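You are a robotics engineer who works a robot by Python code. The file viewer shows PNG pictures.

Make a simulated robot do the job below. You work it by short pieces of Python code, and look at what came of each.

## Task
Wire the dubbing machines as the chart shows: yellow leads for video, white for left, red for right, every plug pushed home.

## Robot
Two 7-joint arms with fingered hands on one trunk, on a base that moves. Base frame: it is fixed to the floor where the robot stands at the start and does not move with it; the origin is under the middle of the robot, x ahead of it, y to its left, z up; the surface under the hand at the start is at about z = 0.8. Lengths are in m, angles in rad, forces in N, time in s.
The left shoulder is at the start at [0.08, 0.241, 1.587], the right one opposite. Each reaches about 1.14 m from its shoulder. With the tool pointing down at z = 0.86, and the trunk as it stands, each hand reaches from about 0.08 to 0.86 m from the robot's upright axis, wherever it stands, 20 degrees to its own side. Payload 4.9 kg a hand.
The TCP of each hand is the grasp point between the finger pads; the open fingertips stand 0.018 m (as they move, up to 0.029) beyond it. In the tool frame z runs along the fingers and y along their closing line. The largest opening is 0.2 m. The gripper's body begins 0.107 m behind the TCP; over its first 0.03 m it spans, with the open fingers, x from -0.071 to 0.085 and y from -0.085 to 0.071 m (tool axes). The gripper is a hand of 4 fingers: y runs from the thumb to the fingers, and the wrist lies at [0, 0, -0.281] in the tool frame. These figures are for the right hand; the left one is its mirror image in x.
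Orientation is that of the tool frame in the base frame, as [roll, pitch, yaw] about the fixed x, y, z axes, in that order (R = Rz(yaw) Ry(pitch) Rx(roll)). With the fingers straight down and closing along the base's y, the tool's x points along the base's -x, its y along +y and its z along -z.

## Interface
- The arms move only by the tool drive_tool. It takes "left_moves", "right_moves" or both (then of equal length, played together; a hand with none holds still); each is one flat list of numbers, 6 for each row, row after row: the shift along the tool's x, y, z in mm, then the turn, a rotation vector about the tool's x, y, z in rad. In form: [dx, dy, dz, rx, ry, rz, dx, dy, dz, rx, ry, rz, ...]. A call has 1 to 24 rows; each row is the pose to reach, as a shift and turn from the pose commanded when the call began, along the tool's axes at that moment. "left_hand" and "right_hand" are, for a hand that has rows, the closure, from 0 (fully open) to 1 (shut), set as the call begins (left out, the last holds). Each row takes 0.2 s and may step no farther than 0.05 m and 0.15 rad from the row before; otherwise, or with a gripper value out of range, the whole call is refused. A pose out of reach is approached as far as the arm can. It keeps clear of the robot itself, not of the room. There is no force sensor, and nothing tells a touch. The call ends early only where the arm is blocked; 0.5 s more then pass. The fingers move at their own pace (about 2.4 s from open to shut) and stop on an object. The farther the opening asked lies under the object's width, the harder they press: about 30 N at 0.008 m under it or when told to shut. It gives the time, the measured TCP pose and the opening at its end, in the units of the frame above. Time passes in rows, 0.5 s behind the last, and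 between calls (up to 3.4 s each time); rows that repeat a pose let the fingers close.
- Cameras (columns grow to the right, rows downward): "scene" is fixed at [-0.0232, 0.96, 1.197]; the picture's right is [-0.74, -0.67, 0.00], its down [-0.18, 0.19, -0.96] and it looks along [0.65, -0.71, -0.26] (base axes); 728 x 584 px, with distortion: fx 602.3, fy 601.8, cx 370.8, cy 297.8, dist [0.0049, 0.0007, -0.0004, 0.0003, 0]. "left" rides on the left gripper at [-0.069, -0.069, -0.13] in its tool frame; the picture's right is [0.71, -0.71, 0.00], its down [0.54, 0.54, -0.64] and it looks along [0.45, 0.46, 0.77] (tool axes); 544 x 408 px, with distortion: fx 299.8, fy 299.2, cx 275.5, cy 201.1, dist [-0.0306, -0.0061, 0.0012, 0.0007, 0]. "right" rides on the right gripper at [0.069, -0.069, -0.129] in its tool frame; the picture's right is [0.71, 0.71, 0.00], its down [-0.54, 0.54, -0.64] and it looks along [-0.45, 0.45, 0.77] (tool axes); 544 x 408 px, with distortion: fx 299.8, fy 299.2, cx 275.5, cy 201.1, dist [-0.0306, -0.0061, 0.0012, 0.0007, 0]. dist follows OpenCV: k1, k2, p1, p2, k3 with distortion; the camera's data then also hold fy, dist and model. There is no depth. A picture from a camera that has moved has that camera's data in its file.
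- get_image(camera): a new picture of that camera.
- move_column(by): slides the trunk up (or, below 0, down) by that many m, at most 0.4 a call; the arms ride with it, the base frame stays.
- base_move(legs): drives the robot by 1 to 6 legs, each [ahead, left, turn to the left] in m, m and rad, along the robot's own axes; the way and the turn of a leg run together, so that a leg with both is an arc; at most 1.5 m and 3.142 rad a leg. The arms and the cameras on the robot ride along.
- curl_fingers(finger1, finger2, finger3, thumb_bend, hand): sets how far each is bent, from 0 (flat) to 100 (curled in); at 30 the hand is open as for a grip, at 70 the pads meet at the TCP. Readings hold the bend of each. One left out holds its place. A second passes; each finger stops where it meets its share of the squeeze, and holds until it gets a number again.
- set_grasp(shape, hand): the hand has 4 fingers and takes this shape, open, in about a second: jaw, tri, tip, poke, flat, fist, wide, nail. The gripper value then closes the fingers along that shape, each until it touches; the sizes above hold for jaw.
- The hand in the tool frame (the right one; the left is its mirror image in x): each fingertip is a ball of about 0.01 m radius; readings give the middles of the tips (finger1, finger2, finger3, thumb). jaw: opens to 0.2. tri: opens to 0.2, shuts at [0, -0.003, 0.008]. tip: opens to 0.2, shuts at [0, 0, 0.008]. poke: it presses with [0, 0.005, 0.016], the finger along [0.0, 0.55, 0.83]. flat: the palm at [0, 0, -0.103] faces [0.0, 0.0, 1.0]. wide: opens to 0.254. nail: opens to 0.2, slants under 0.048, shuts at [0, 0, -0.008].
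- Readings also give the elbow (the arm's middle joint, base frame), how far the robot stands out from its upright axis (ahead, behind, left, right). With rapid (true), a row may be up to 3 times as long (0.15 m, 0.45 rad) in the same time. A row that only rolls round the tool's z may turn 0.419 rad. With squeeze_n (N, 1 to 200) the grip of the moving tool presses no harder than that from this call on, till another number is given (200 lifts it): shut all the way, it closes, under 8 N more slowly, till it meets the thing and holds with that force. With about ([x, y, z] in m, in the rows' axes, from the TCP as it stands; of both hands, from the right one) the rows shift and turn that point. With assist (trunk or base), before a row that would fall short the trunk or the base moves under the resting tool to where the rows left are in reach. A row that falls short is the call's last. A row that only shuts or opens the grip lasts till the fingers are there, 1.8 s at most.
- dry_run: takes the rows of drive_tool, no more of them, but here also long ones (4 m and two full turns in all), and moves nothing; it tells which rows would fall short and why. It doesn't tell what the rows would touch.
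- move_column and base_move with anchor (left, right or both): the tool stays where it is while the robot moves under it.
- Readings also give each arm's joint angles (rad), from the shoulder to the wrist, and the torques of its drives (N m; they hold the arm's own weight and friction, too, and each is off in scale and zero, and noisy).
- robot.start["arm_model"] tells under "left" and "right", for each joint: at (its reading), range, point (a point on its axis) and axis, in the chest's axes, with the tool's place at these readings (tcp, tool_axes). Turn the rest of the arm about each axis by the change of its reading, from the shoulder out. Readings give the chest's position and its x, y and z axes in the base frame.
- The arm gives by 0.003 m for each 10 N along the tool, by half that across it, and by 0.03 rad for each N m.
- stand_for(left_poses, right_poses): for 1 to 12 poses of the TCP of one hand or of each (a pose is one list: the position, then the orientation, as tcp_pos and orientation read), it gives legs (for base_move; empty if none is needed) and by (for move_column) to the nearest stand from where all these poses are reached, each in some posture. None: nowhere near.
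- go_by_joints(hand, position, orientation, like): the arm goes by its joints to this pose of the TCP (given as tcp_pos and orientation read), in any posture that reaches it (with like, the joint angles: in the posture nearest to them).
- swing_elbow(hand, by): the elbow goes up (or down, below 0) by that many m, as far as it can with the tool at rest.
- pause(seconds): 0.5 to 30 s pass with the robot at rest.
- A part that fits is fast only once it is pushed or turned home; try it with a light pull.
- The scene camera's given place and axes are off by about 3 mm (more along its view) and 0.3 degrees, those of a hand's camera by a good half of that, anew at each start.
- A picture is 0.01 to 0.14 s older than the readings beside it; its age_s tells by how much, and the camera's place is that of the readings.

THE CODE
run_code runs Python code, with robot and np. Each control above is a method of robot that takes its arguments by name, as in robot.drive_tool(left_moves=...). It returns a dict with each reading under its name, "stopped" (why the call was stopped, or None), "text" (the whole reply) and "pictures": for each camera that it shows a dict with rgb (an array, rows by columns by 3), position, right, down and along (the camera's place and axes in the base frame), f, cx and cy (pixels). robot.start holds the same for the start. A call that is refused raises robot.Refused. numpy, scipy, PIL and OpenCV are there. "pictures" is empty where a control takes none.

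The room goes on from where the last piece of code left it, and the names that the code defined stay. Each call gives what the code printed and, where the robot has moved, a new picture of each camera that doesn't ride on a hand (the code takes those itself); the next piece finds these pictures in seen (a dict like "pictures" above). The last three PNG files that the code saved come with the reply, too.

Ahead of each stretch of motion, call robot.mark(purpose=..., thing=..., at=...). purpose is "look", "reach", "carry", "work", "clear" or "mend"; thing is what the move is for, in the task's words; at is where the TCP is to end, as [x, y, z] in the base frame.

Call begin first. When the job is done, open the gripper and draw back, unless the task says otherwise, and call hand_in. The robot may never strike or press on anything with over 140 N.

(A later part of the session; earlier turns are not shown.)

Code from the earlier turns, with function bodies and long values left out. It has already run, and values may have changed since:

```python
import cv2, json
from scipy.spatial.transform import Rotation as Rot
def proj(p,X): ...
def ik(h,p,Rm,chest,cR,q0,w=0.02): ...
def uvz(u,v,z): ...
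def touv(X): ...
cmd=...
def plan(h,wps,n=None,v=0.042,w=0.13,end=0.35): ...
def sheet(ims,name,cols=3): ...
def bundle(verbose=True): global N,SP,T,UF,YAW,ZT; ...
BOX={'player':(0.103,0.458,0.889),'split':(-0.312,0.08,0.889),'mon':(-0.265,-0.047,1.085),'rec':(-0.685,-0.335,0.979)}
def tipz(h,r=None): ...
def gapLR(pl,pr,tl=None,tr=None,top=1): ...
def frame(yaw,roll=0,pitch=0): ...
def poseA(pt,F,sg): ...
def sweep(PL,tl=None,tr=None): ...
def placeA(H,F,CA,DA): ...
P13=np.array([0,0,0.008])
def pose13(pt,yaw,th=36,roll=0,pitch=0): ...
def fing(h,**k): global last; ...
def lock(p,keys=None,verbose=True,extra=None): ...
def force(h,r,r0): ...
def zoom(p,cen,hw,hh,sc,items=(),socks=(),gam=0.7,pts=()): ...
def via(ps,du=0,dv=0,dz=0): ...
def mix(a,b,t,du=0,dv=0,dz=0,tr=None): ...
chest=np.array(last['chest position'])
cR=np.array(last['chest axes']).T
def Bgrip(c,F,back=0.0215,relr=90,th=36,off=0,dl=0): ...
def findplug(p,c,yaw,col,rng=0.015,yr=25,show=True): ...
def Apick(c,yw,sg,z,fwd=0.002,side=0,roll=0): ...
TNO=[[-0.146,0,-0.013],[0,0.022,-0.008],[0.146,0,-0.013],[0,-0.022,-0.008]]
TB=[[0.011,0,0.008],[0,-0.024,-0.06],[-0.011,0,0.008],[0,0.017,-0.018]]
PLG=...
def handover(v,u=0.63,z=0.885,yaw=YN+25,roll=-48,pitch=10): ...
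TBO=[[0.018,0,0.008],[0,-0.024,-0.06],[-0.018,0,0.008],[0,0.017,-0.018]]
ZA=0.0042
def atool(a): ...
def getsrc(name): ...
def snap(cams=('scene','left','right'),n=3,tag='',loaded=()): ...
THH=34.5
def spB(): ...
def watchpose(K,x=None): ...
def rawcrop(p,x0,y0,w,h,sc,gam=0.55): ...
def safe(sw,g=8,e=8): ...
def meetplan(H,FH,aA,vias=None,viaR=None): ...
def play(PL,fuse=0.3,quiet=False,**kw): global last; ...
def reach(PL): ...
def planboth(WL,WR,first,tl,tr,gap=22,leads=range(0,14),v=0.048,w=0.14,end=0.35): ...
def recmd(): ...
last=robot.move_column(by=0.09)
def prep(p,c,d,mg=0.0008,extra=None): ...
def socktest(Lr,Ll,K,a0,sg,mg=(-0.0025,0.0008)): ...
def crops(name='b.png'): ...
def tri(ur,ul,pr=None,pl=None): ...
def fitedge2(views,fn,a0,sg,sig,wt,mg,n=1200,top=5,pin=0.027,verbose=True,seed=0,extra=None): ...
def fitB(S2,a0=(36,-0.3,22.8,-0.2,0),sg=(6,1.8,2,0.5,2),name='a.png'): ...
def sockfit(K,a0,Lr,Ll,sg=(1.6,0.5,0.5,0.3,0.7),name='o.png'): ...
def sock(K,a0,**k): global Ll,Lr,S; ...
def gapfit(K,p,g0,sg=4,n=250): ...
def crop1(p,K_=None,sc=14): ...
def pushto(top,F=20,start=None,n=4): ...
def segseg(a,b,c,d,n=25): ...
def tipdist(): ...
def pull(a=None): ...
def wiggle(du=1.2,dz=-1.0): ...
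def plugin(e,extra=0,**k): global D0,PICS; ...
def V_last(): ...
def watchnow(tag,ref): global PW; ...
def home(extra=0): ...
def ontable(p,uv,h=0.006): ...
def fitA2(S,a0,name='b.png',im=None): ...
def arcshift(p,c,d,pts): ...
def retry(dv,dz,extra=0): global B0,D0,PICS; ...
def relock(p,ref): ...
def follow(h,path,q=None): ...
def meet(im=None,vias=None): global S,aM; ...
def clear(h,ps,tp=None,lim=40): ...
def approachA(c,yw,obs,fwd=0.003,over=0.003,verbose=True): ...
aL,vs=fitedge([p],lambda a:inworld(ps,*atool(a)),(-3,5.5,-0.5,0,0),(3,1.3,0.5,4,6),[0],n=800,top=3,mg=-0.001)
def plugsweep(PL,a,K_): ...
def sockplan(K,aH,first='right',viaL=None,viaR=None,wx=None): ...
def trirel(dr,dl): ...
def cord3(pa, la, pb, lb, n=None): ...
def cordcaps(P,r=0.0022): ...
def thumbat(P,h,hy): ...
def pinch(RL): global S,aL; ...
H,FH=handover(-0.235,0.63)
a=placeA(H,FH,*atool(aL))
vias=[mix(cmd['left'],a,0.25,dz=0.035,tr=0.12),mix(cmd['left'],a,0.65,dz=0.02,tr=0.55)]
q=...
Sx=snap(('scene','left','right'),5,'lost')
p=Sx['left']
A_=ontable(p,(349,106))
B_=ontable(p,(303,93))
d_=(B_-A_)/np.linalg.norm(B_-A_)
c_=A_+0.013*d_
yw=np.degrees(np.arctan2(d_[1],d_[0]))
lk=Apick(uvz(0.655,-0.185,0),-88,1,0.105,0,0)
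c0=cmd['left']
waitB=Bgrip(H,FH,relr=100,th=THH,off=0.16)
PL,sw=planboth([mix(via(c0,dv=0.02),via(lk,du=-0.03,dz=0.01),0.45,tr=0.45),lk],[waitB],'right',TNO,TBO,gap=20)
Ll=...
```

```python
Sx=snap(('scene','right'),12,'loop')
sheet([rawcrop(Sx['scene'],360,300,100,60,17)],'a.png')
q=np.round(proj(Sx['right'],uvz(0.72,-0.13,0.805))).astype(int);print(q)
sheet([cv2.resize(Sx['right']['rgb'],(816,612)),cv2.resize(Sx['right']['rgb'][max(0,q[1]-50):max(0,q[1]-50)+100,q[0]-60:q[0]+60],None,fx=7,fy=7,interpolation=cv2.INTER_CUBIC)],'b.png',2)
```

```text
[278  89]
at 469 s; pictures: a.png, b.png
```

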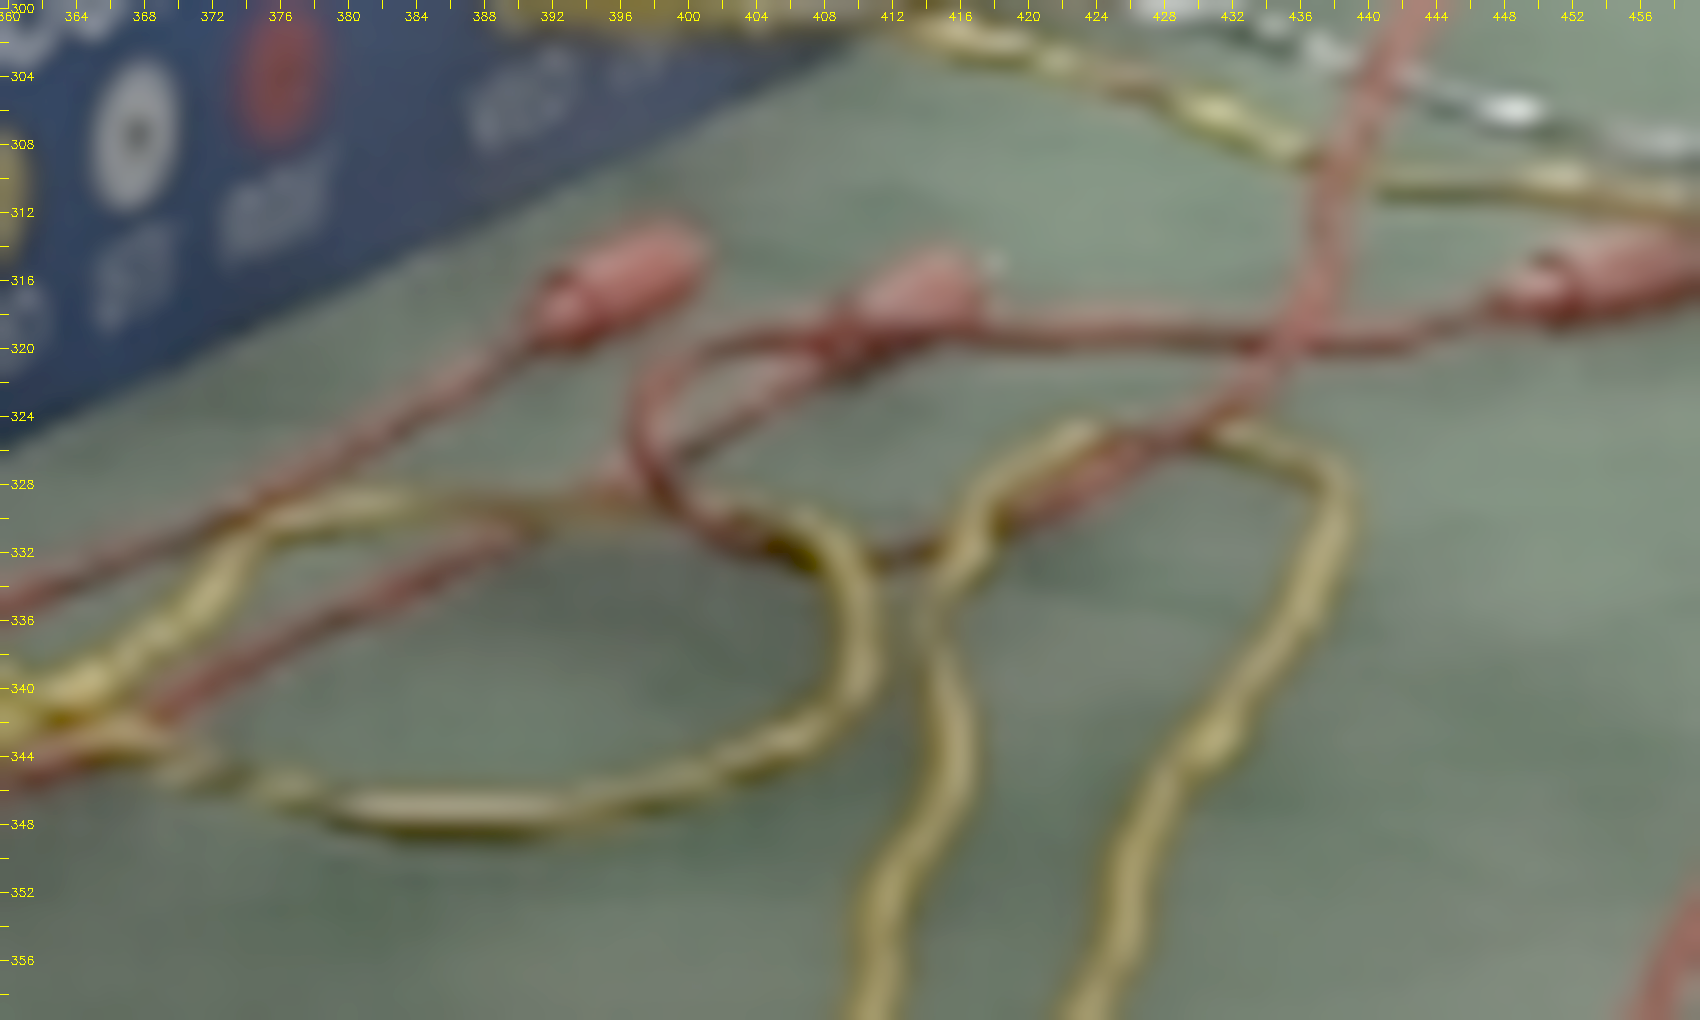

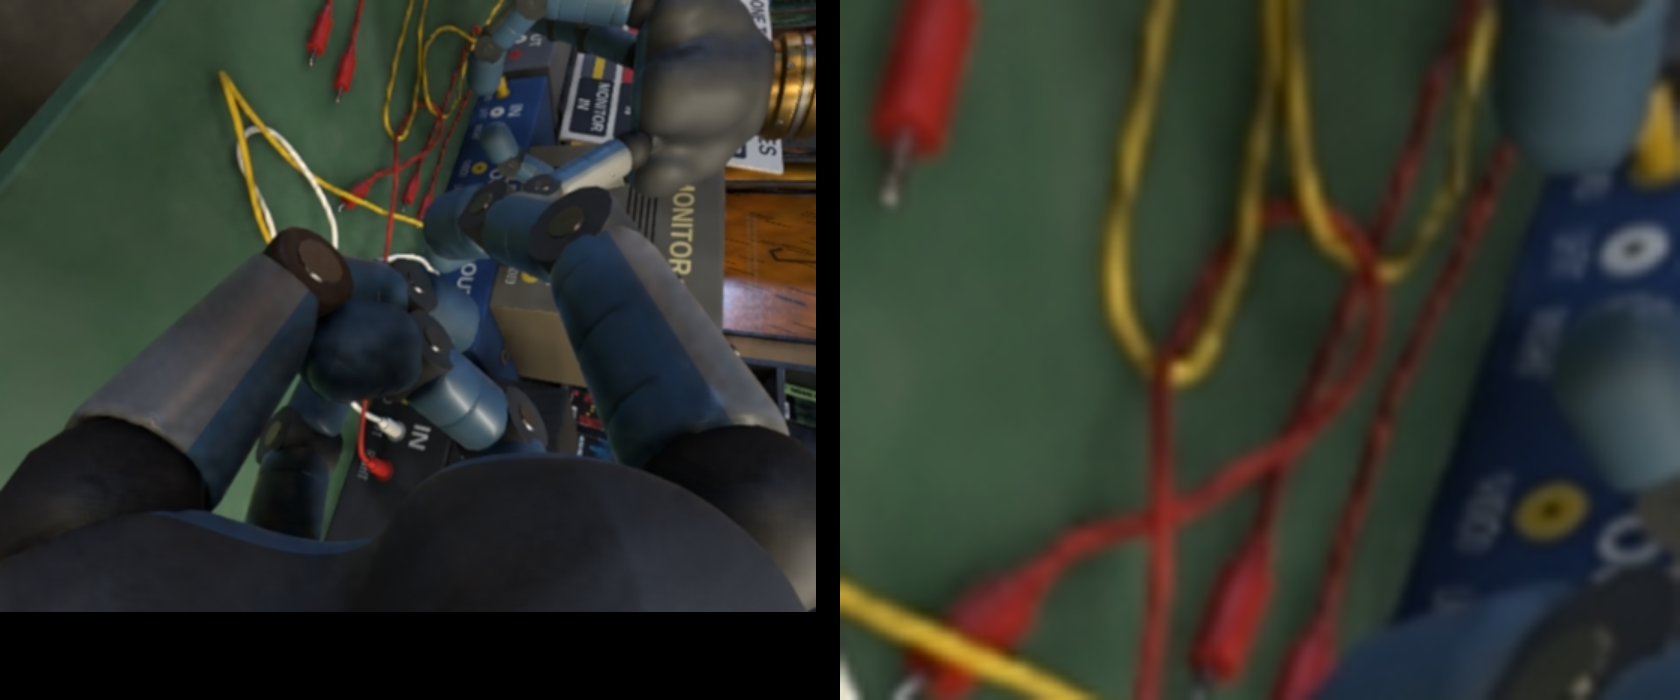

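```python
pr=Sx['right'];sc=Sx['scene']
rl=[(263.7,88),(263.5,112),(262.5,139),(260,170),(256,200),(250,235),(243,270),(241,297)]
sl=[(420,329.5),(429,326),(433,322.5),(436,319),(437.5,312),(440,305),(443,298),(448,288),(452,282)]
pts=[(281,58),(305,82),(331,96),(355,101),(381,111),(509,170),(540,187)]
print('left+right');C1=cord3(Ll,pts,pr,rl);print('left+scene');C2=cord3(Ll,pts,sc,sl)
print('R2a cord');C3=cord3(Ll,[(306,2),(325,55),(337,108)],sc,[(400,320),(420,319.3),(440,319.7),(448,317.5)])
print('yellow');C4=cord3(Ll,[(455,5),(420,55),(386,105),(352,172),(328,210)],sc,[(402,300),(416,301.7),(431,306),(441,310),(452,310.5),(460,312),(480,314),(500,317)])
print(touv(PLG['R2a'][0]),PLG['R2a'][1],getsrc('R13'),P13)
```

```text
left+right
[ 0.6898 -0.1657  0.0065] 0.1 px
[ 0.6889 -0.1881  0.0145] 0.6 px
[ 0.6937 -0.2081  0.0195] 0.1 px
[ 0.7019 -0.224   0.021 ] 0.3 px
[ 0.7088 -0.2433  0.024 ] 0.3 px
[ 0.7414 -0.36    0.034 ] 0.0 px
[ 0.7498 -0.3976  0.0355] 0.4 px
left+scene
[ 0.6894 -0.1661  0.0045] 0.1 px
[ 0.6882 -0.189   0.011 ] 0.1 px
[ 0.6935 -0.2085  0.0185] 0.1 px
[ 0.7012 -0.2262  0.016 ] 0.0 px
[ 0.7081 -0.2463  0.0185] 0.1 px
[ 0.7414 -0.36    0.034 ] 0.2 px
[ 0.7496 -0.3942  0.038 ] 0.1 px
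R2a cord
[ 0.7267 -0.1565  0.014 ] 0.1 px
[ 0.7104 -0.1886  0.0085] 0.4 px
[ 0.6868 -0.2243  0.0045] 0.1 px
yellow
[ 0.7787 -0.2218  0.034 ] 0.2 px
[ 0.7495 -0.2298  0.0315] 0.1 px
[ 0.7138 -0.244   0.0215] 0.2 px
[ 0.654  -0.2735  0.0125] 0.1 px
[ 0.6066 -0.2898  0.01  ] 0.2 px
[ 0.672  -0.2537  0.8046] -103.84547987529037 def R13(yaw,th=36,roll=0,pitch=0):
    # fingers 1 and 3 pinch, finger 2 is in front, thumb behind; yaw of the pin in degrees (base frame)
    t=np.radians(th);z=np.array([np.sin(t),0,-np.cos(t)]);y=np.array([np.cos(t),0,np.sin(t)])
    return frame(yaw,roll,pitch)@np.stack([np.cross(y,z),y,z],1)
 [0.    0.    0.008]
at 469 s; pictures: none, as the robot has not moved
```

```python
PP=uvz(0.695,-0.211,ZT+0.0195)
def Bc(u,v,h,yw,th=8): return pose13(uvz(u,v,ZT+h),yw,th)
for y0,y1,y2 in ((-62,-58,-30),(118,122,145)):
    q=follow('right',plan('right',[Bc(0.695,-0.211,0.07,y0),Bc(0.695,-0.211,0.0195,y0)]));print(clear('right',Bc(0.695,-0.211,0.0195,y0),TBO,60))
    q=follow('right',[Bc(0.63,-0.29,0.045,y0),Bc(0.585,-0.39,0.05,y1),Bc(0.6,-0.5,0.05,(y1+y2)/2),Bc(0.68,-0.6,0.04,y2)],q);print(clear('right',Bc(0.68,-0.6,0.04,y2),TB,80))
wA=poseA(uvz(0.63,-0.01,0.915),frame(15,-25,-8),1);follow('left',plan('left',[wA]));print(gapLR(wA,Bc(0.695,-0.211,0.0195,-62),TNO,TBO,2),gapLR(wA,Bc(0.695,-0.211,0.0195,118),TNO,TBO,2),clear('left',wA,TNO,60),BOX)
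print(np.round(np.degrees(Rot.from_matrix(cmd['right'][1]@Bc(0.695,-0.211,0.07,-62)[1].T).magnitude())),np.round(np.degrees(Rot.from_matrix(cmd['right'][1]@Bc(0.695,-0.211,0.07,118)[1].T).magnitude())))
```

```text
right [-0.6   0.42 -0.05  1.08 -0.11 -1.55  1.9 ] err 0.0 0.000
{'split': (57.8, 'f1.4'), 'mon': (57.3, 'palm'), 'table': (5.7, 'f1.14')}
right [-0.24  0.05  0.32  1.63 -0.1  -1.56  0.6 ] err 0.0 0.000
{'table': (26.3, 'f1.14')}
right [-0.58  0.37  0.12  1.16  0.1  -1.51 -1.43] err 0.0 0.000
{'split': (52.6, 'f3.3'), 'mon': (45.7, 'palm'), 'table': (5.7, 'f1.14')}
right [-0.15  0.21  0.38  1.45 -0.   -1.76 -2.58] err 0.0 0.000
{'rec': (53.2, 'palm'), 'table': (26.3, 'f1.14')}
left [ 1.22  0.2  -1.02  1.64  0.62 -1.89 -1.51] err 0.0 0.000
[(67.3, 'f2.7', 'palm'), (74.4, 'f2.4', 'cam')] [(99.0, 'f2.4', 'palm'), (104.0, 'f2.4', 'f2.0')] {'split': (33.2, 'f3.14'), 'mon': (58.0, 'f3.14')} {'player': (0.103, 0.458, 0.889), 'split': (-0.312, 0.08, 0.889), 'mon': (-0.265, -0.047, 1.085), 'rec': (-0.685, -0.335, 0.979)}
104.0 107.0
at 469 s; pictures: none, as the robot has not moved
```

```python
b0=Bc(0.695,-0.211,0.0195,118)
WL=[mix(cmd['left'],wA,0.55,du=-0.025,dz=0.01,tr=0.45),wA]
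WR=[mix(cmd['right'],Bc(0.69,-0.225,0.11,118),0.6,tr=0.8),Bc(0.695,-0.212,0.055,118),b0]
PL,sw=planboth(WL,WR,'left',TNO,TBO,gap=22);follow('left',PL['left']);follow('right',PL['right'])
if safe(sw,10,4):
    robot.mark(purpose='mend',thing='red lead threaded through two yellow loops: pinch its cord to draw it free',at=[float(x) for x in b0[0]])
    play(PL);S=snap(('left','right','scene'),3,'cord')
    sheet([zoom(S['right'],PP,80,60,5,pts=[PP]),zoom(S['scene'],PP,60,45,7,pts=[PP])],'a.png',2);sheet([cv2.resize(S['left']['rgb'],(816,612)),cv2.resize(S['right']['rgb'],(816,612))],'b.png',2)
```

```text
rows 16 lead 0 ((76.1, 'f3.14', 'f3.14', 0), {('right', 'table'): (5.7, 'f1.14', 15)})
left [ 1.26  0.22 -1.08  1.64  0.65 -1.88 -1.49] err 0.0 0.000
right [-0.69  0.38  0.28  1.16  0.04 -1.51 -1.47] err 0.0 0.000
left t 473.1 pinch uvz [ 0.6295 -0.0148  0.9037] err mm [ 0.4 -0.1 -1.4] q [ 1.27  0.19 -1.06  1.66  0.62 -1.9  -1.51]
right t 473.1 pinch uvz [ 0.6954 -0.2115  0.8202] err mm [ 0.4 -0.5  2. ] q [-0.74  0.37  0.34  1.19  0.02 -1.52 -1.48]
at 473 s; pictures: scene, a.png, b.png
```

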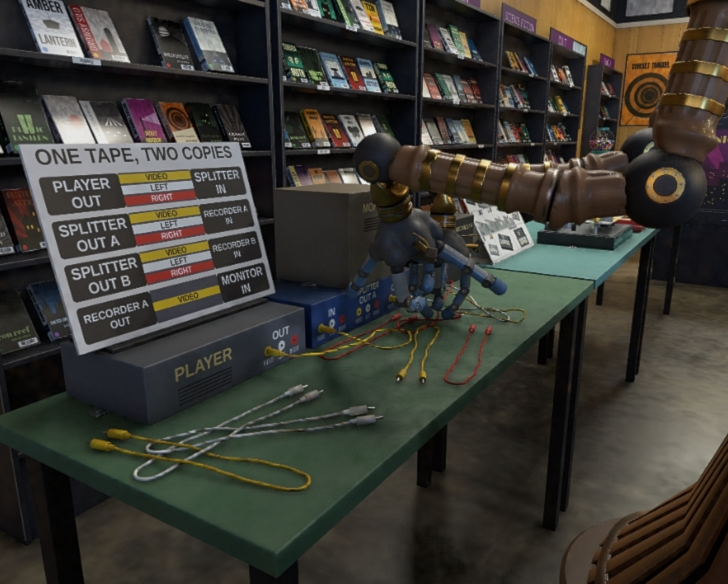

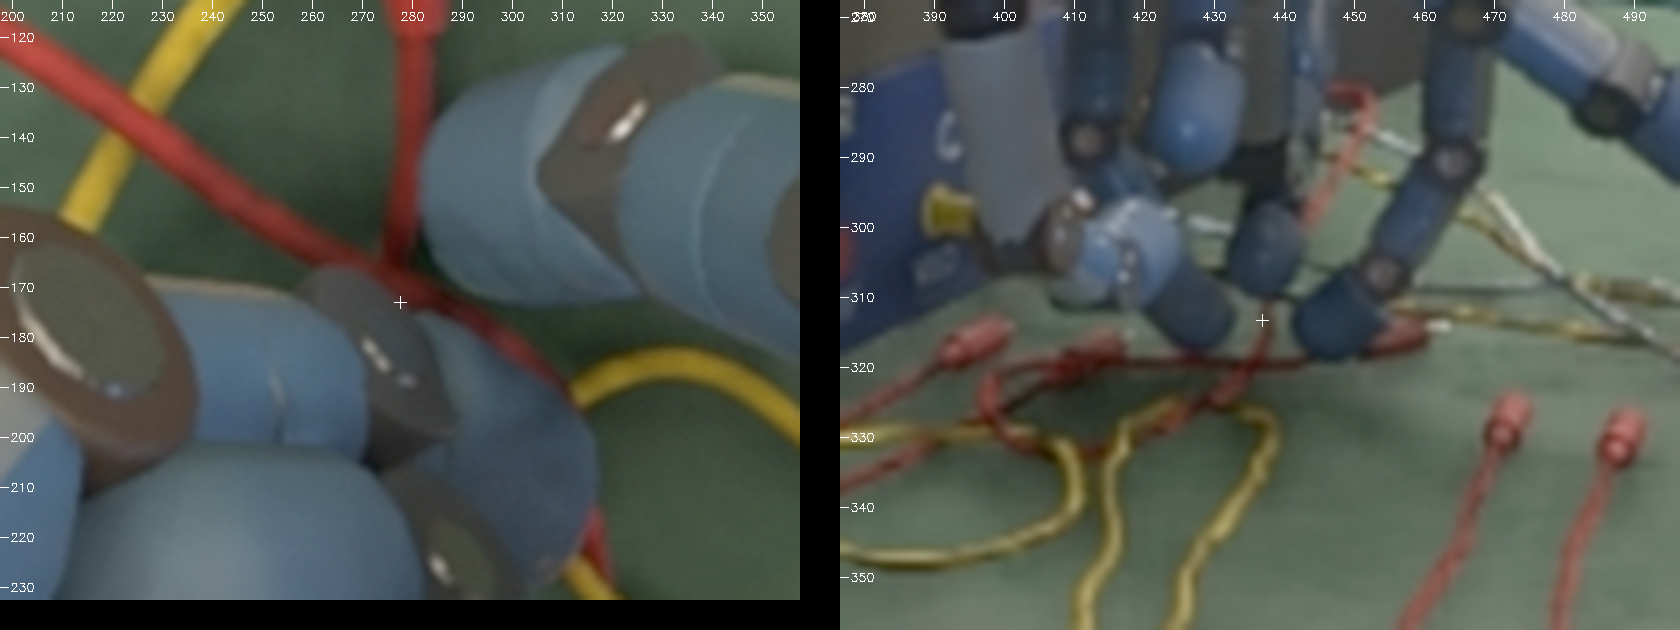

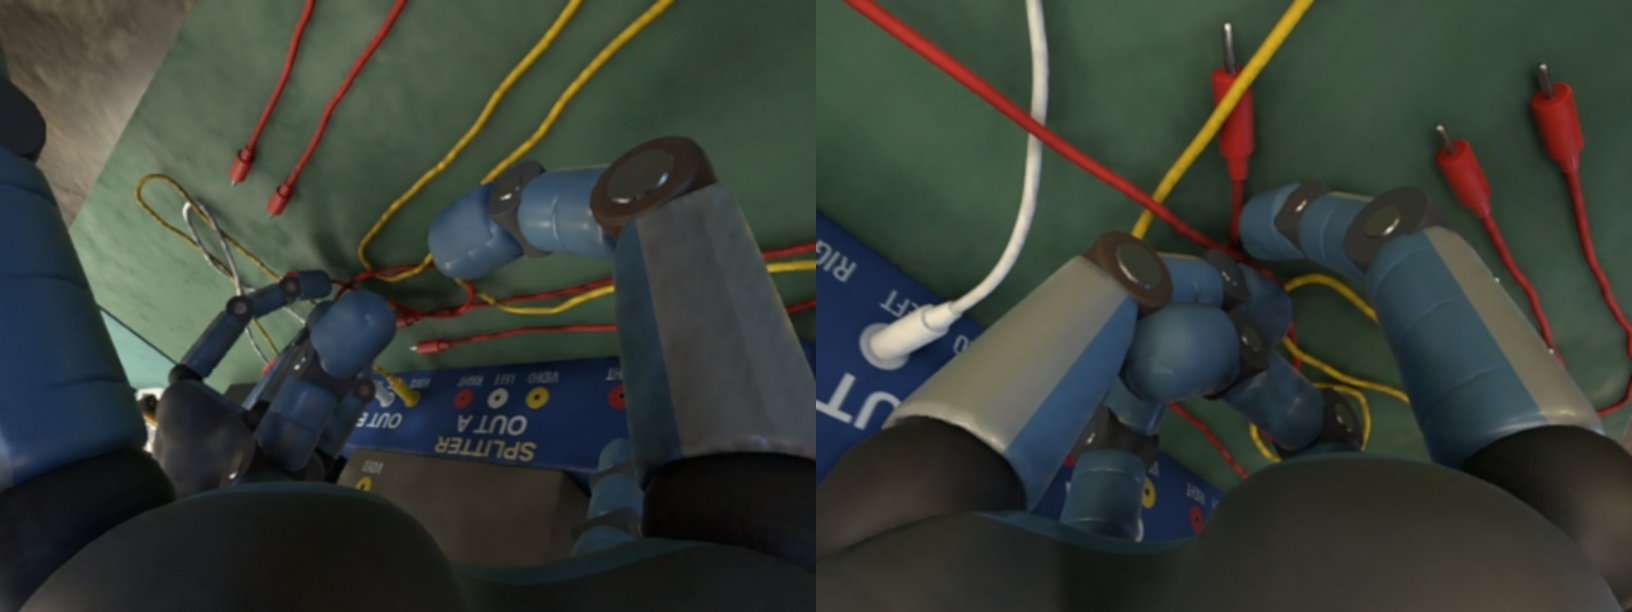

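```python
fing('right',finger1=75,finger3=75);print('%.1f'%spB());r0=last
RL=plan('right',[Bc(0.672,-0.24,0.04,118),Bc(0.625,-0.30,0.048,118),Bc(0.59,-0.39,0.05,121)],v=0.024)
print(len(RL),sweep({'right':RL},TNO,TB))
robot.mark(purpose='mend',thing='draw the red lead back through the yellow loops',at=[float(x) for x in RL[-1][0]])
play({'right':RL});print('%.1f'%spB(),force('right',last,r0)[0])
S=snap(('left','right','scene'),4,'pull')
sheet([rawcrop(S['scene'],350,270,170,100,10)],'a.png');sheet([cv2.resize(S['left']['rgb'],(816,612)),cv2.resize(S['right']['rgb'],(816,612))],'b.png',2)
```

```text
right t 474.4 [71.0, 100.0, 71.0, 84.0] [[9.3, 0.0, 6.7], [0.1, -23.8, -59.0], [-10.6, -0.1, 6.1], [0.2, 15.5, -15.7]]
19.9
10 ((105.1, 'f2.4', 'palm', 0), {('right', 'table'): (15.9, 'f1.14', 0)})
right t 476.9 pinch uvz [ 0.5905 -0.3914  0.8481] err mm [ 0.5 -1.4 -0.6] q [-0.65 -0.04  0.38  1.74  0.16 -1.72 -1.65]
19.9 [-1.2 -0.7 -5.6]
at 477 s; pictures: scene, a.png, b.png
```

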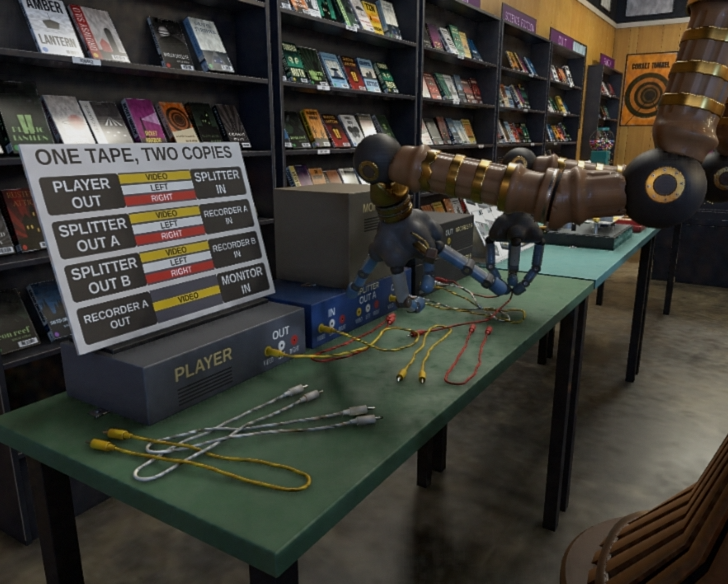

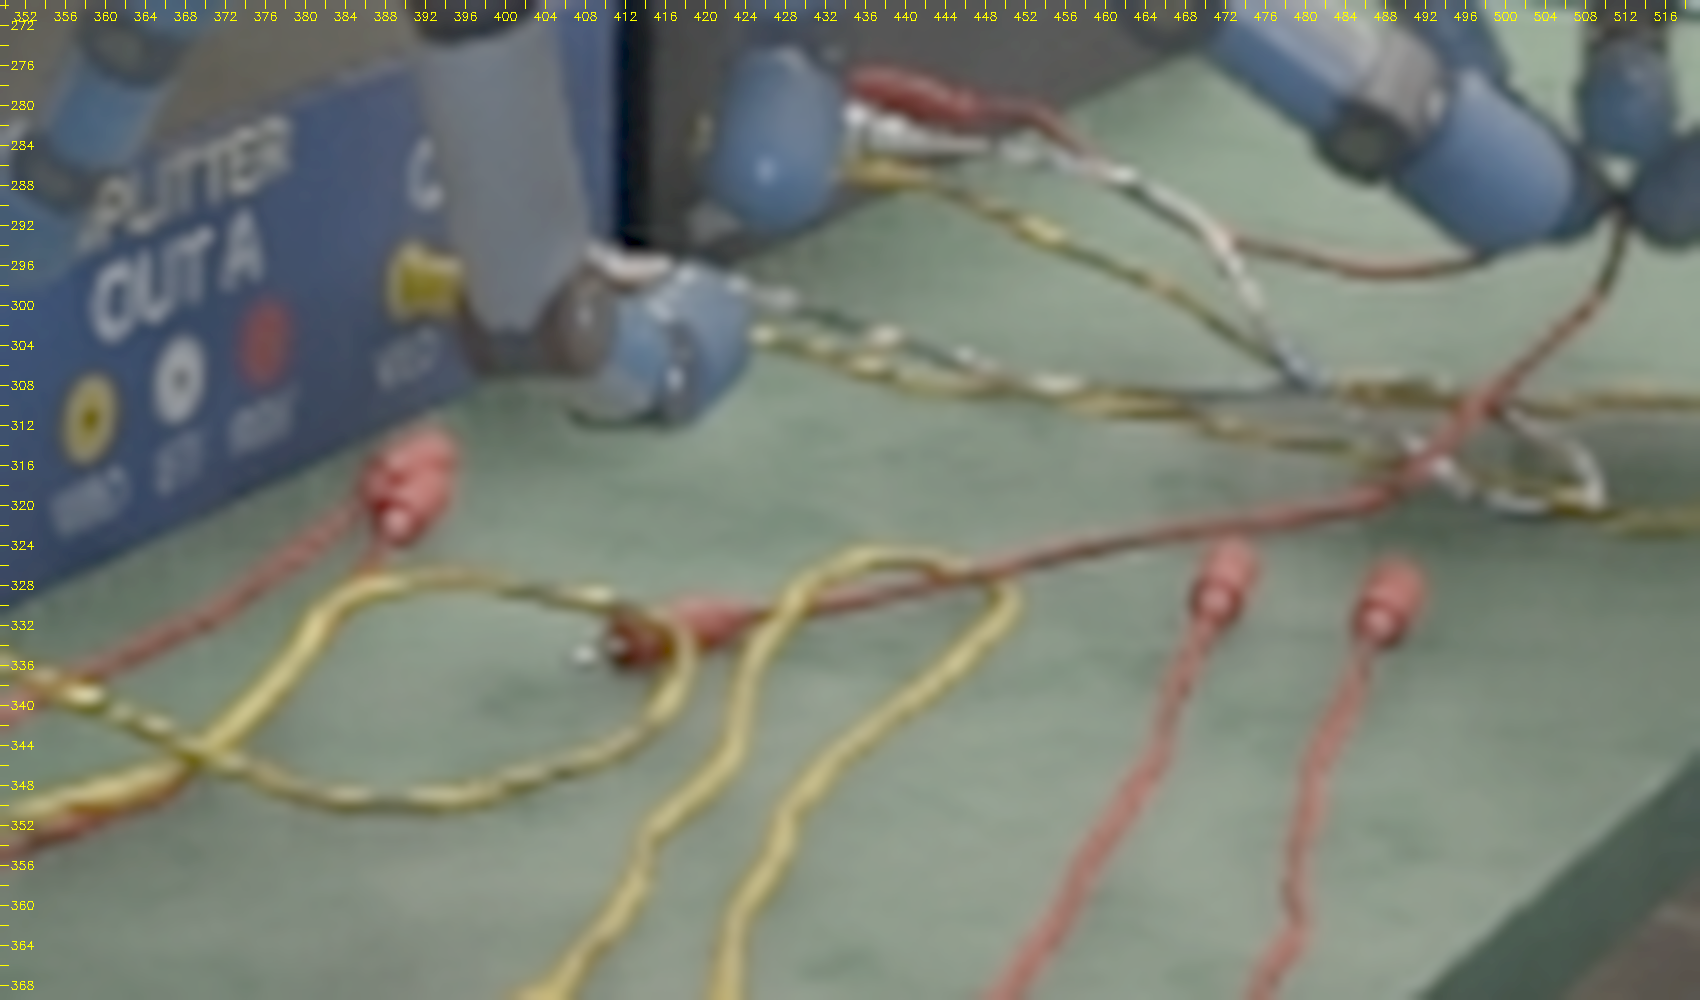

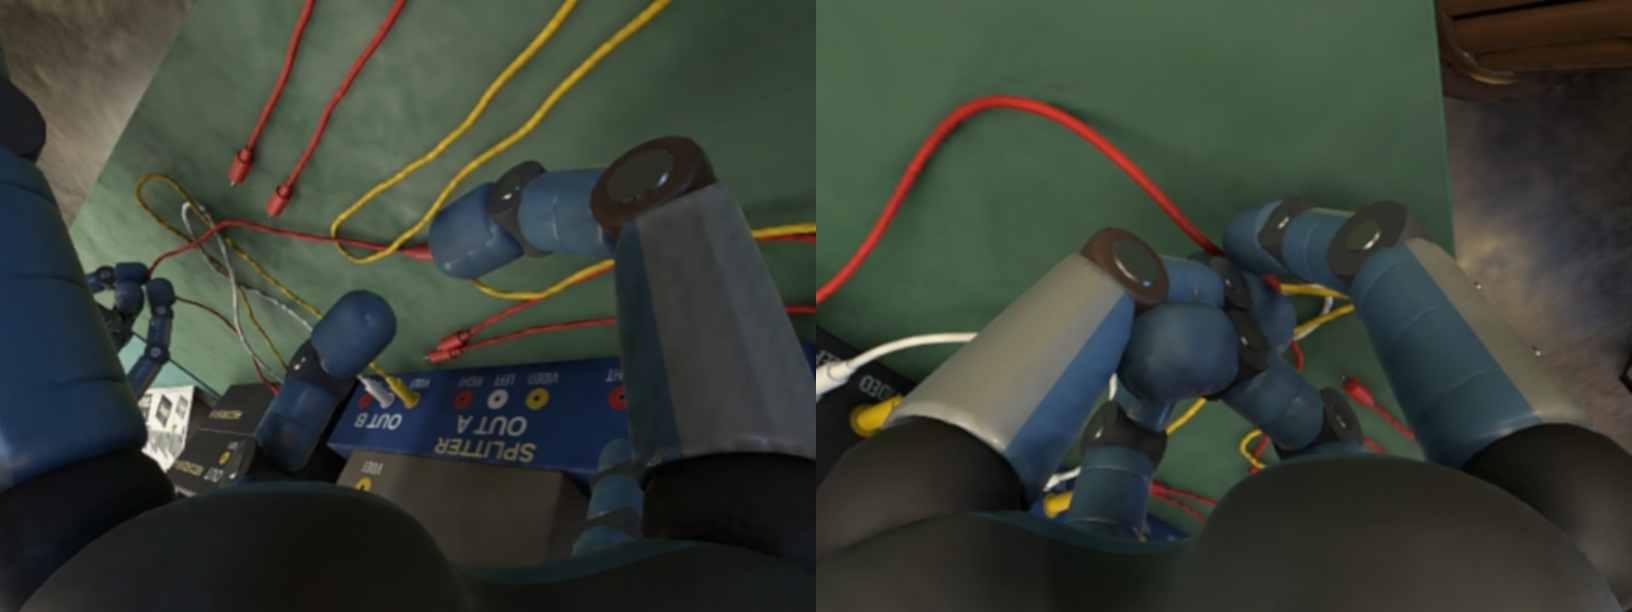

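```python
RL=plan('right',[Bc(0.615,-0.455,0.052,121),Bc(0.66,-0.525,0.05,122)],v=0.024)
robot.mark(purpose='mend',thing='draw the red lead back through the yellow loops',at=[float(x) for x in RL[-1][0]])
play({'right':RL});print('%.1f'%spB())
S=snap(('left','scene'),4,'pull')
sheet([rawcrop(S['scene'],370,280,170,90,10)],'a.png');sheet([cv2.resize(S['left']['rgb'][40:300,60:420],None,fx=3.5,fy=3.5,interpolation=cv2.INTER_CUBIC)],'b.png',2)
```

```text
right t 479.1 pinch uvz [ 0.6603 -0.5227  0.8499] err mm [0.3 2.2 1.2] q [-0.52  0.12  0.61  1.6   0.06 -1.76 -2.04]
19.9
at 479 s; pictures: scene, a.png, b.png
```

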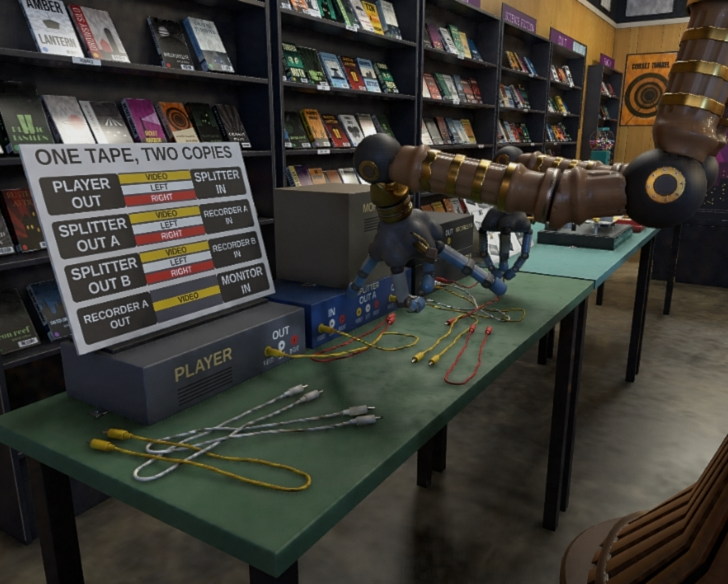

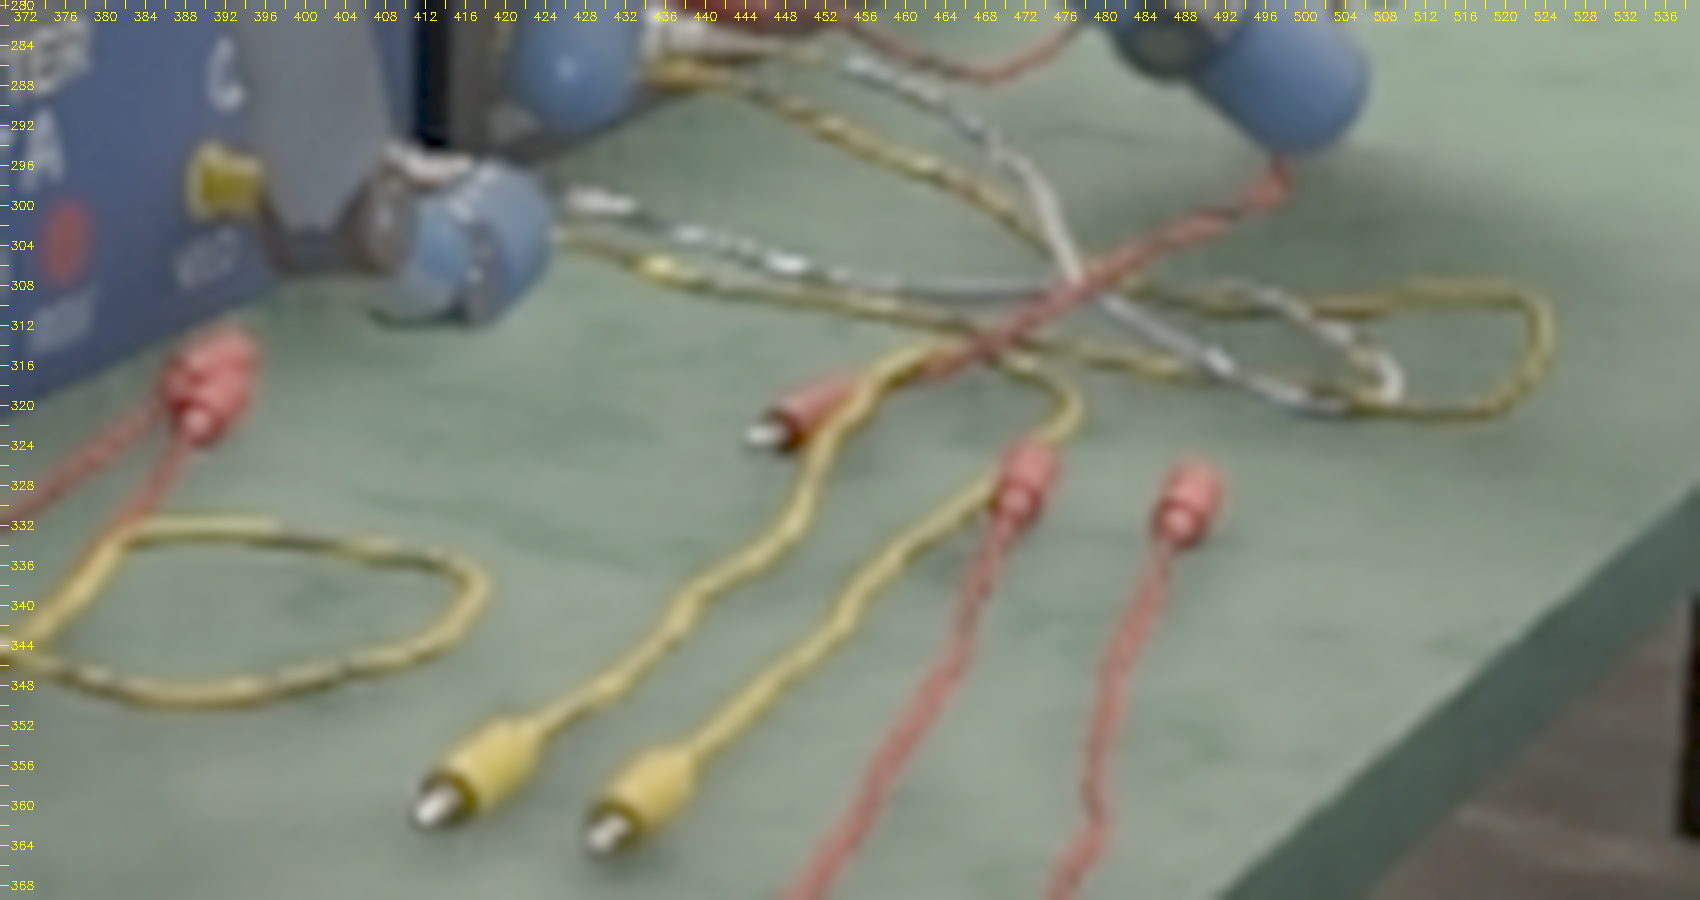

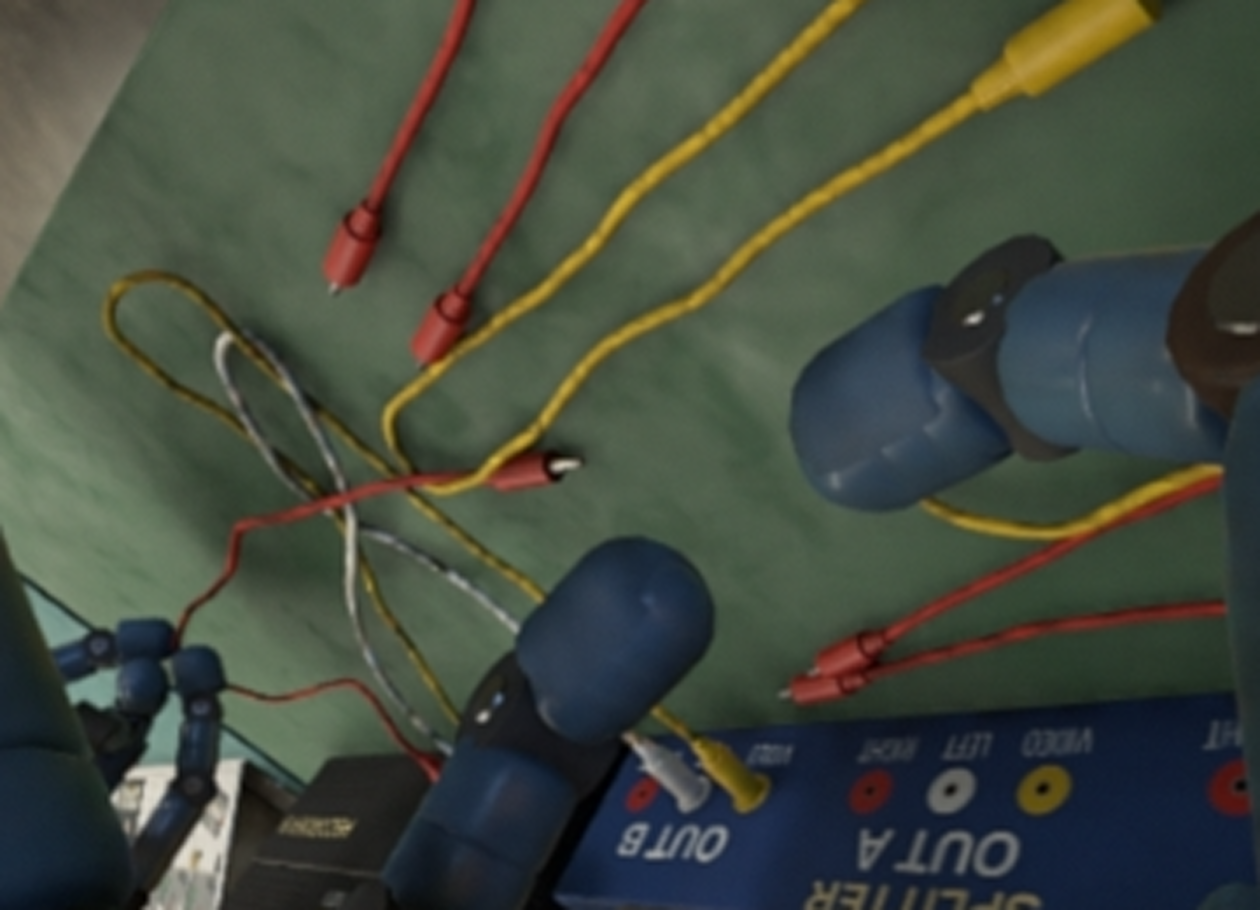

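```python
p=S['left'];cv=lambda L:[(60+(x+.5)/3.5-.5,40+(y+.5)/3.5-.5) for x,y in L]
Ya=cv([(490,470),(535,432),(570,385),(605,347),(650,322),(695,302),(750,250),(830,195),(900,150),(975,100)]);Yb=cv([(388,418),(430,375),(490,330),(540,296),(595,245),(625,200),(710,135),(780,68),(845,5)])
sa=[(464,315),(457,318),(451,325),(449,332),(439,339),(436,344),(430,349),(423,353)];sb=[(470,315),(477,319),(473,324),(468,329),(459,336),(455,339),(453,343),(446,349),(438,356)]
print('a');A3=cord3(p,Ya,S['scene'],sa);print('b');B3=cord3(p,Yb,S['scene'],sb)
A_=ontable(p,cv([(492,475)])[0]);B_=ontable(p,cv([(580,464)])[0]);d_=(B_-A_)/np.linalg.norm(B_-A_)
PLG['R2a']=findplug(p,A_+0.013*d_,np.degrees(np.arctan2(d_[1],d_[0])),'R',0.008,15);print(ZA,TNO)
```

```text
a
[ 0.6539 -0.2241  0.0095] 0.1 px
[ 0.6484 -0.1891  0.008 ] 0.1 px
[ 0.6399 -0.1608  0.0055] 0.0 px
[ 0.6343 -0.1366  0.005 ] 0.2 px
[ 0.634  -0.1154  0.0045] 0.3 px
[ 0.6357 -0.0997  0.0015] 0.1 px
[ 0.6306 -0.0744  0.    ] 0.2 px
[ 0.6279 -0.045   0.    ] 0.3 px
[ 0.626  -0.0224  0.0015] 0.1 px
[0.6229 0.0006 0.0065] 1.4 px
b
[ 0.6172 -0.2343  0.0175] 0.0 px
[ 0.6157 -0.2198  0.002 ] 0.1 px
[ 0.6138 -0.1793  0.    ] 0.1 px
[ 0.6129 -0.1494  0.    ] 0.3 px
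[ 0.6088 -0.1166  0.0005] 0.1 px
[ 0.6032 -0.0967  0.001 ] 0.1 px
[ 0.6016 -0.063   0.    ] 0.2 px
[ 0.5977 -0.0358  0.0015] 0.1 px
[ 0.5945 -0.0142  0.003 ] 0.2 px
coarse [ 0.6609 -0.2261  0.8046] 83 0.62 fine [ 0.6621 -0.2108  0.8046] 92.1 q 0.83 seen 1.00
0.0042 [[-0.146, 0, -0.013], [0, 0.022, -0.008], [0.146, 0, -0.013], [0, -0.022, -0.008]]
at 479 s; pictures: none, as the robot has not moved
```

```python
Pn=lambda u,v,h:Apick(uvz(u,v,0),105,1,ZA+h,0,0)
RL=plan('left',[mix(cmd['left'],Pn(0.612,-0.03,0.06),0.5,tr=0.55,dz=0.005),Pn(0.612,-0.03,0.022)],end=0.6)+[Pn(0.612,-0.03,0.009),Pn(0.612,-0.03,0.0015)]
RL2=[Pn(0.612-0.008*t,-0.03+0.098*t,0.0015) for t in (0.06,0.2,0.4,0.6,0.8,0.94,1)]
print(len(RL),sweep({'left':RL+RL2},TNO,TB),reach({'left':RL+RL2}));follow('left',RL+RL2)
robot.mark(purpose='mend',thing='yellow lead caught on the red plug: pin it and draw it off',at=[float(x) for x in RL2[-1][0]])
play({'left':RL+RL2},left_hand=0.985,squeeze_n=12,fuse=0);tipz('left')
S=snap(('left','scene'),4,'pin')
sheet([rawcrop(S['scene'],370,290,170,100,10)],'a.png');sheet([cv2.resize(S['left']['rgb'],None,fx=2,fy=2,interpolation=cv2.INTER_CUBIC)],'b.png',2)
```

```text
15 ((301.1, 'f1.14', 'f2.4', 11), {('left', 'table'): (-1.1, 'f2.14', 14)}) True
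left [ 1.39 -0.04 -1.06  1.61 -0.03 -1.59 -0.24] err 0.0 0.000
left t 484.0 pinch uvz [0.6038 0.063  0.8031] err mm [-0.1 -5.2  6.8] q [ 1.39 -0.08 -1.04  1.65 -0.09 -1.6  -0.25]
tip heights mm f2 20.1 th 20.9
at 484 s; pictures: scene, a.png, b.png
```

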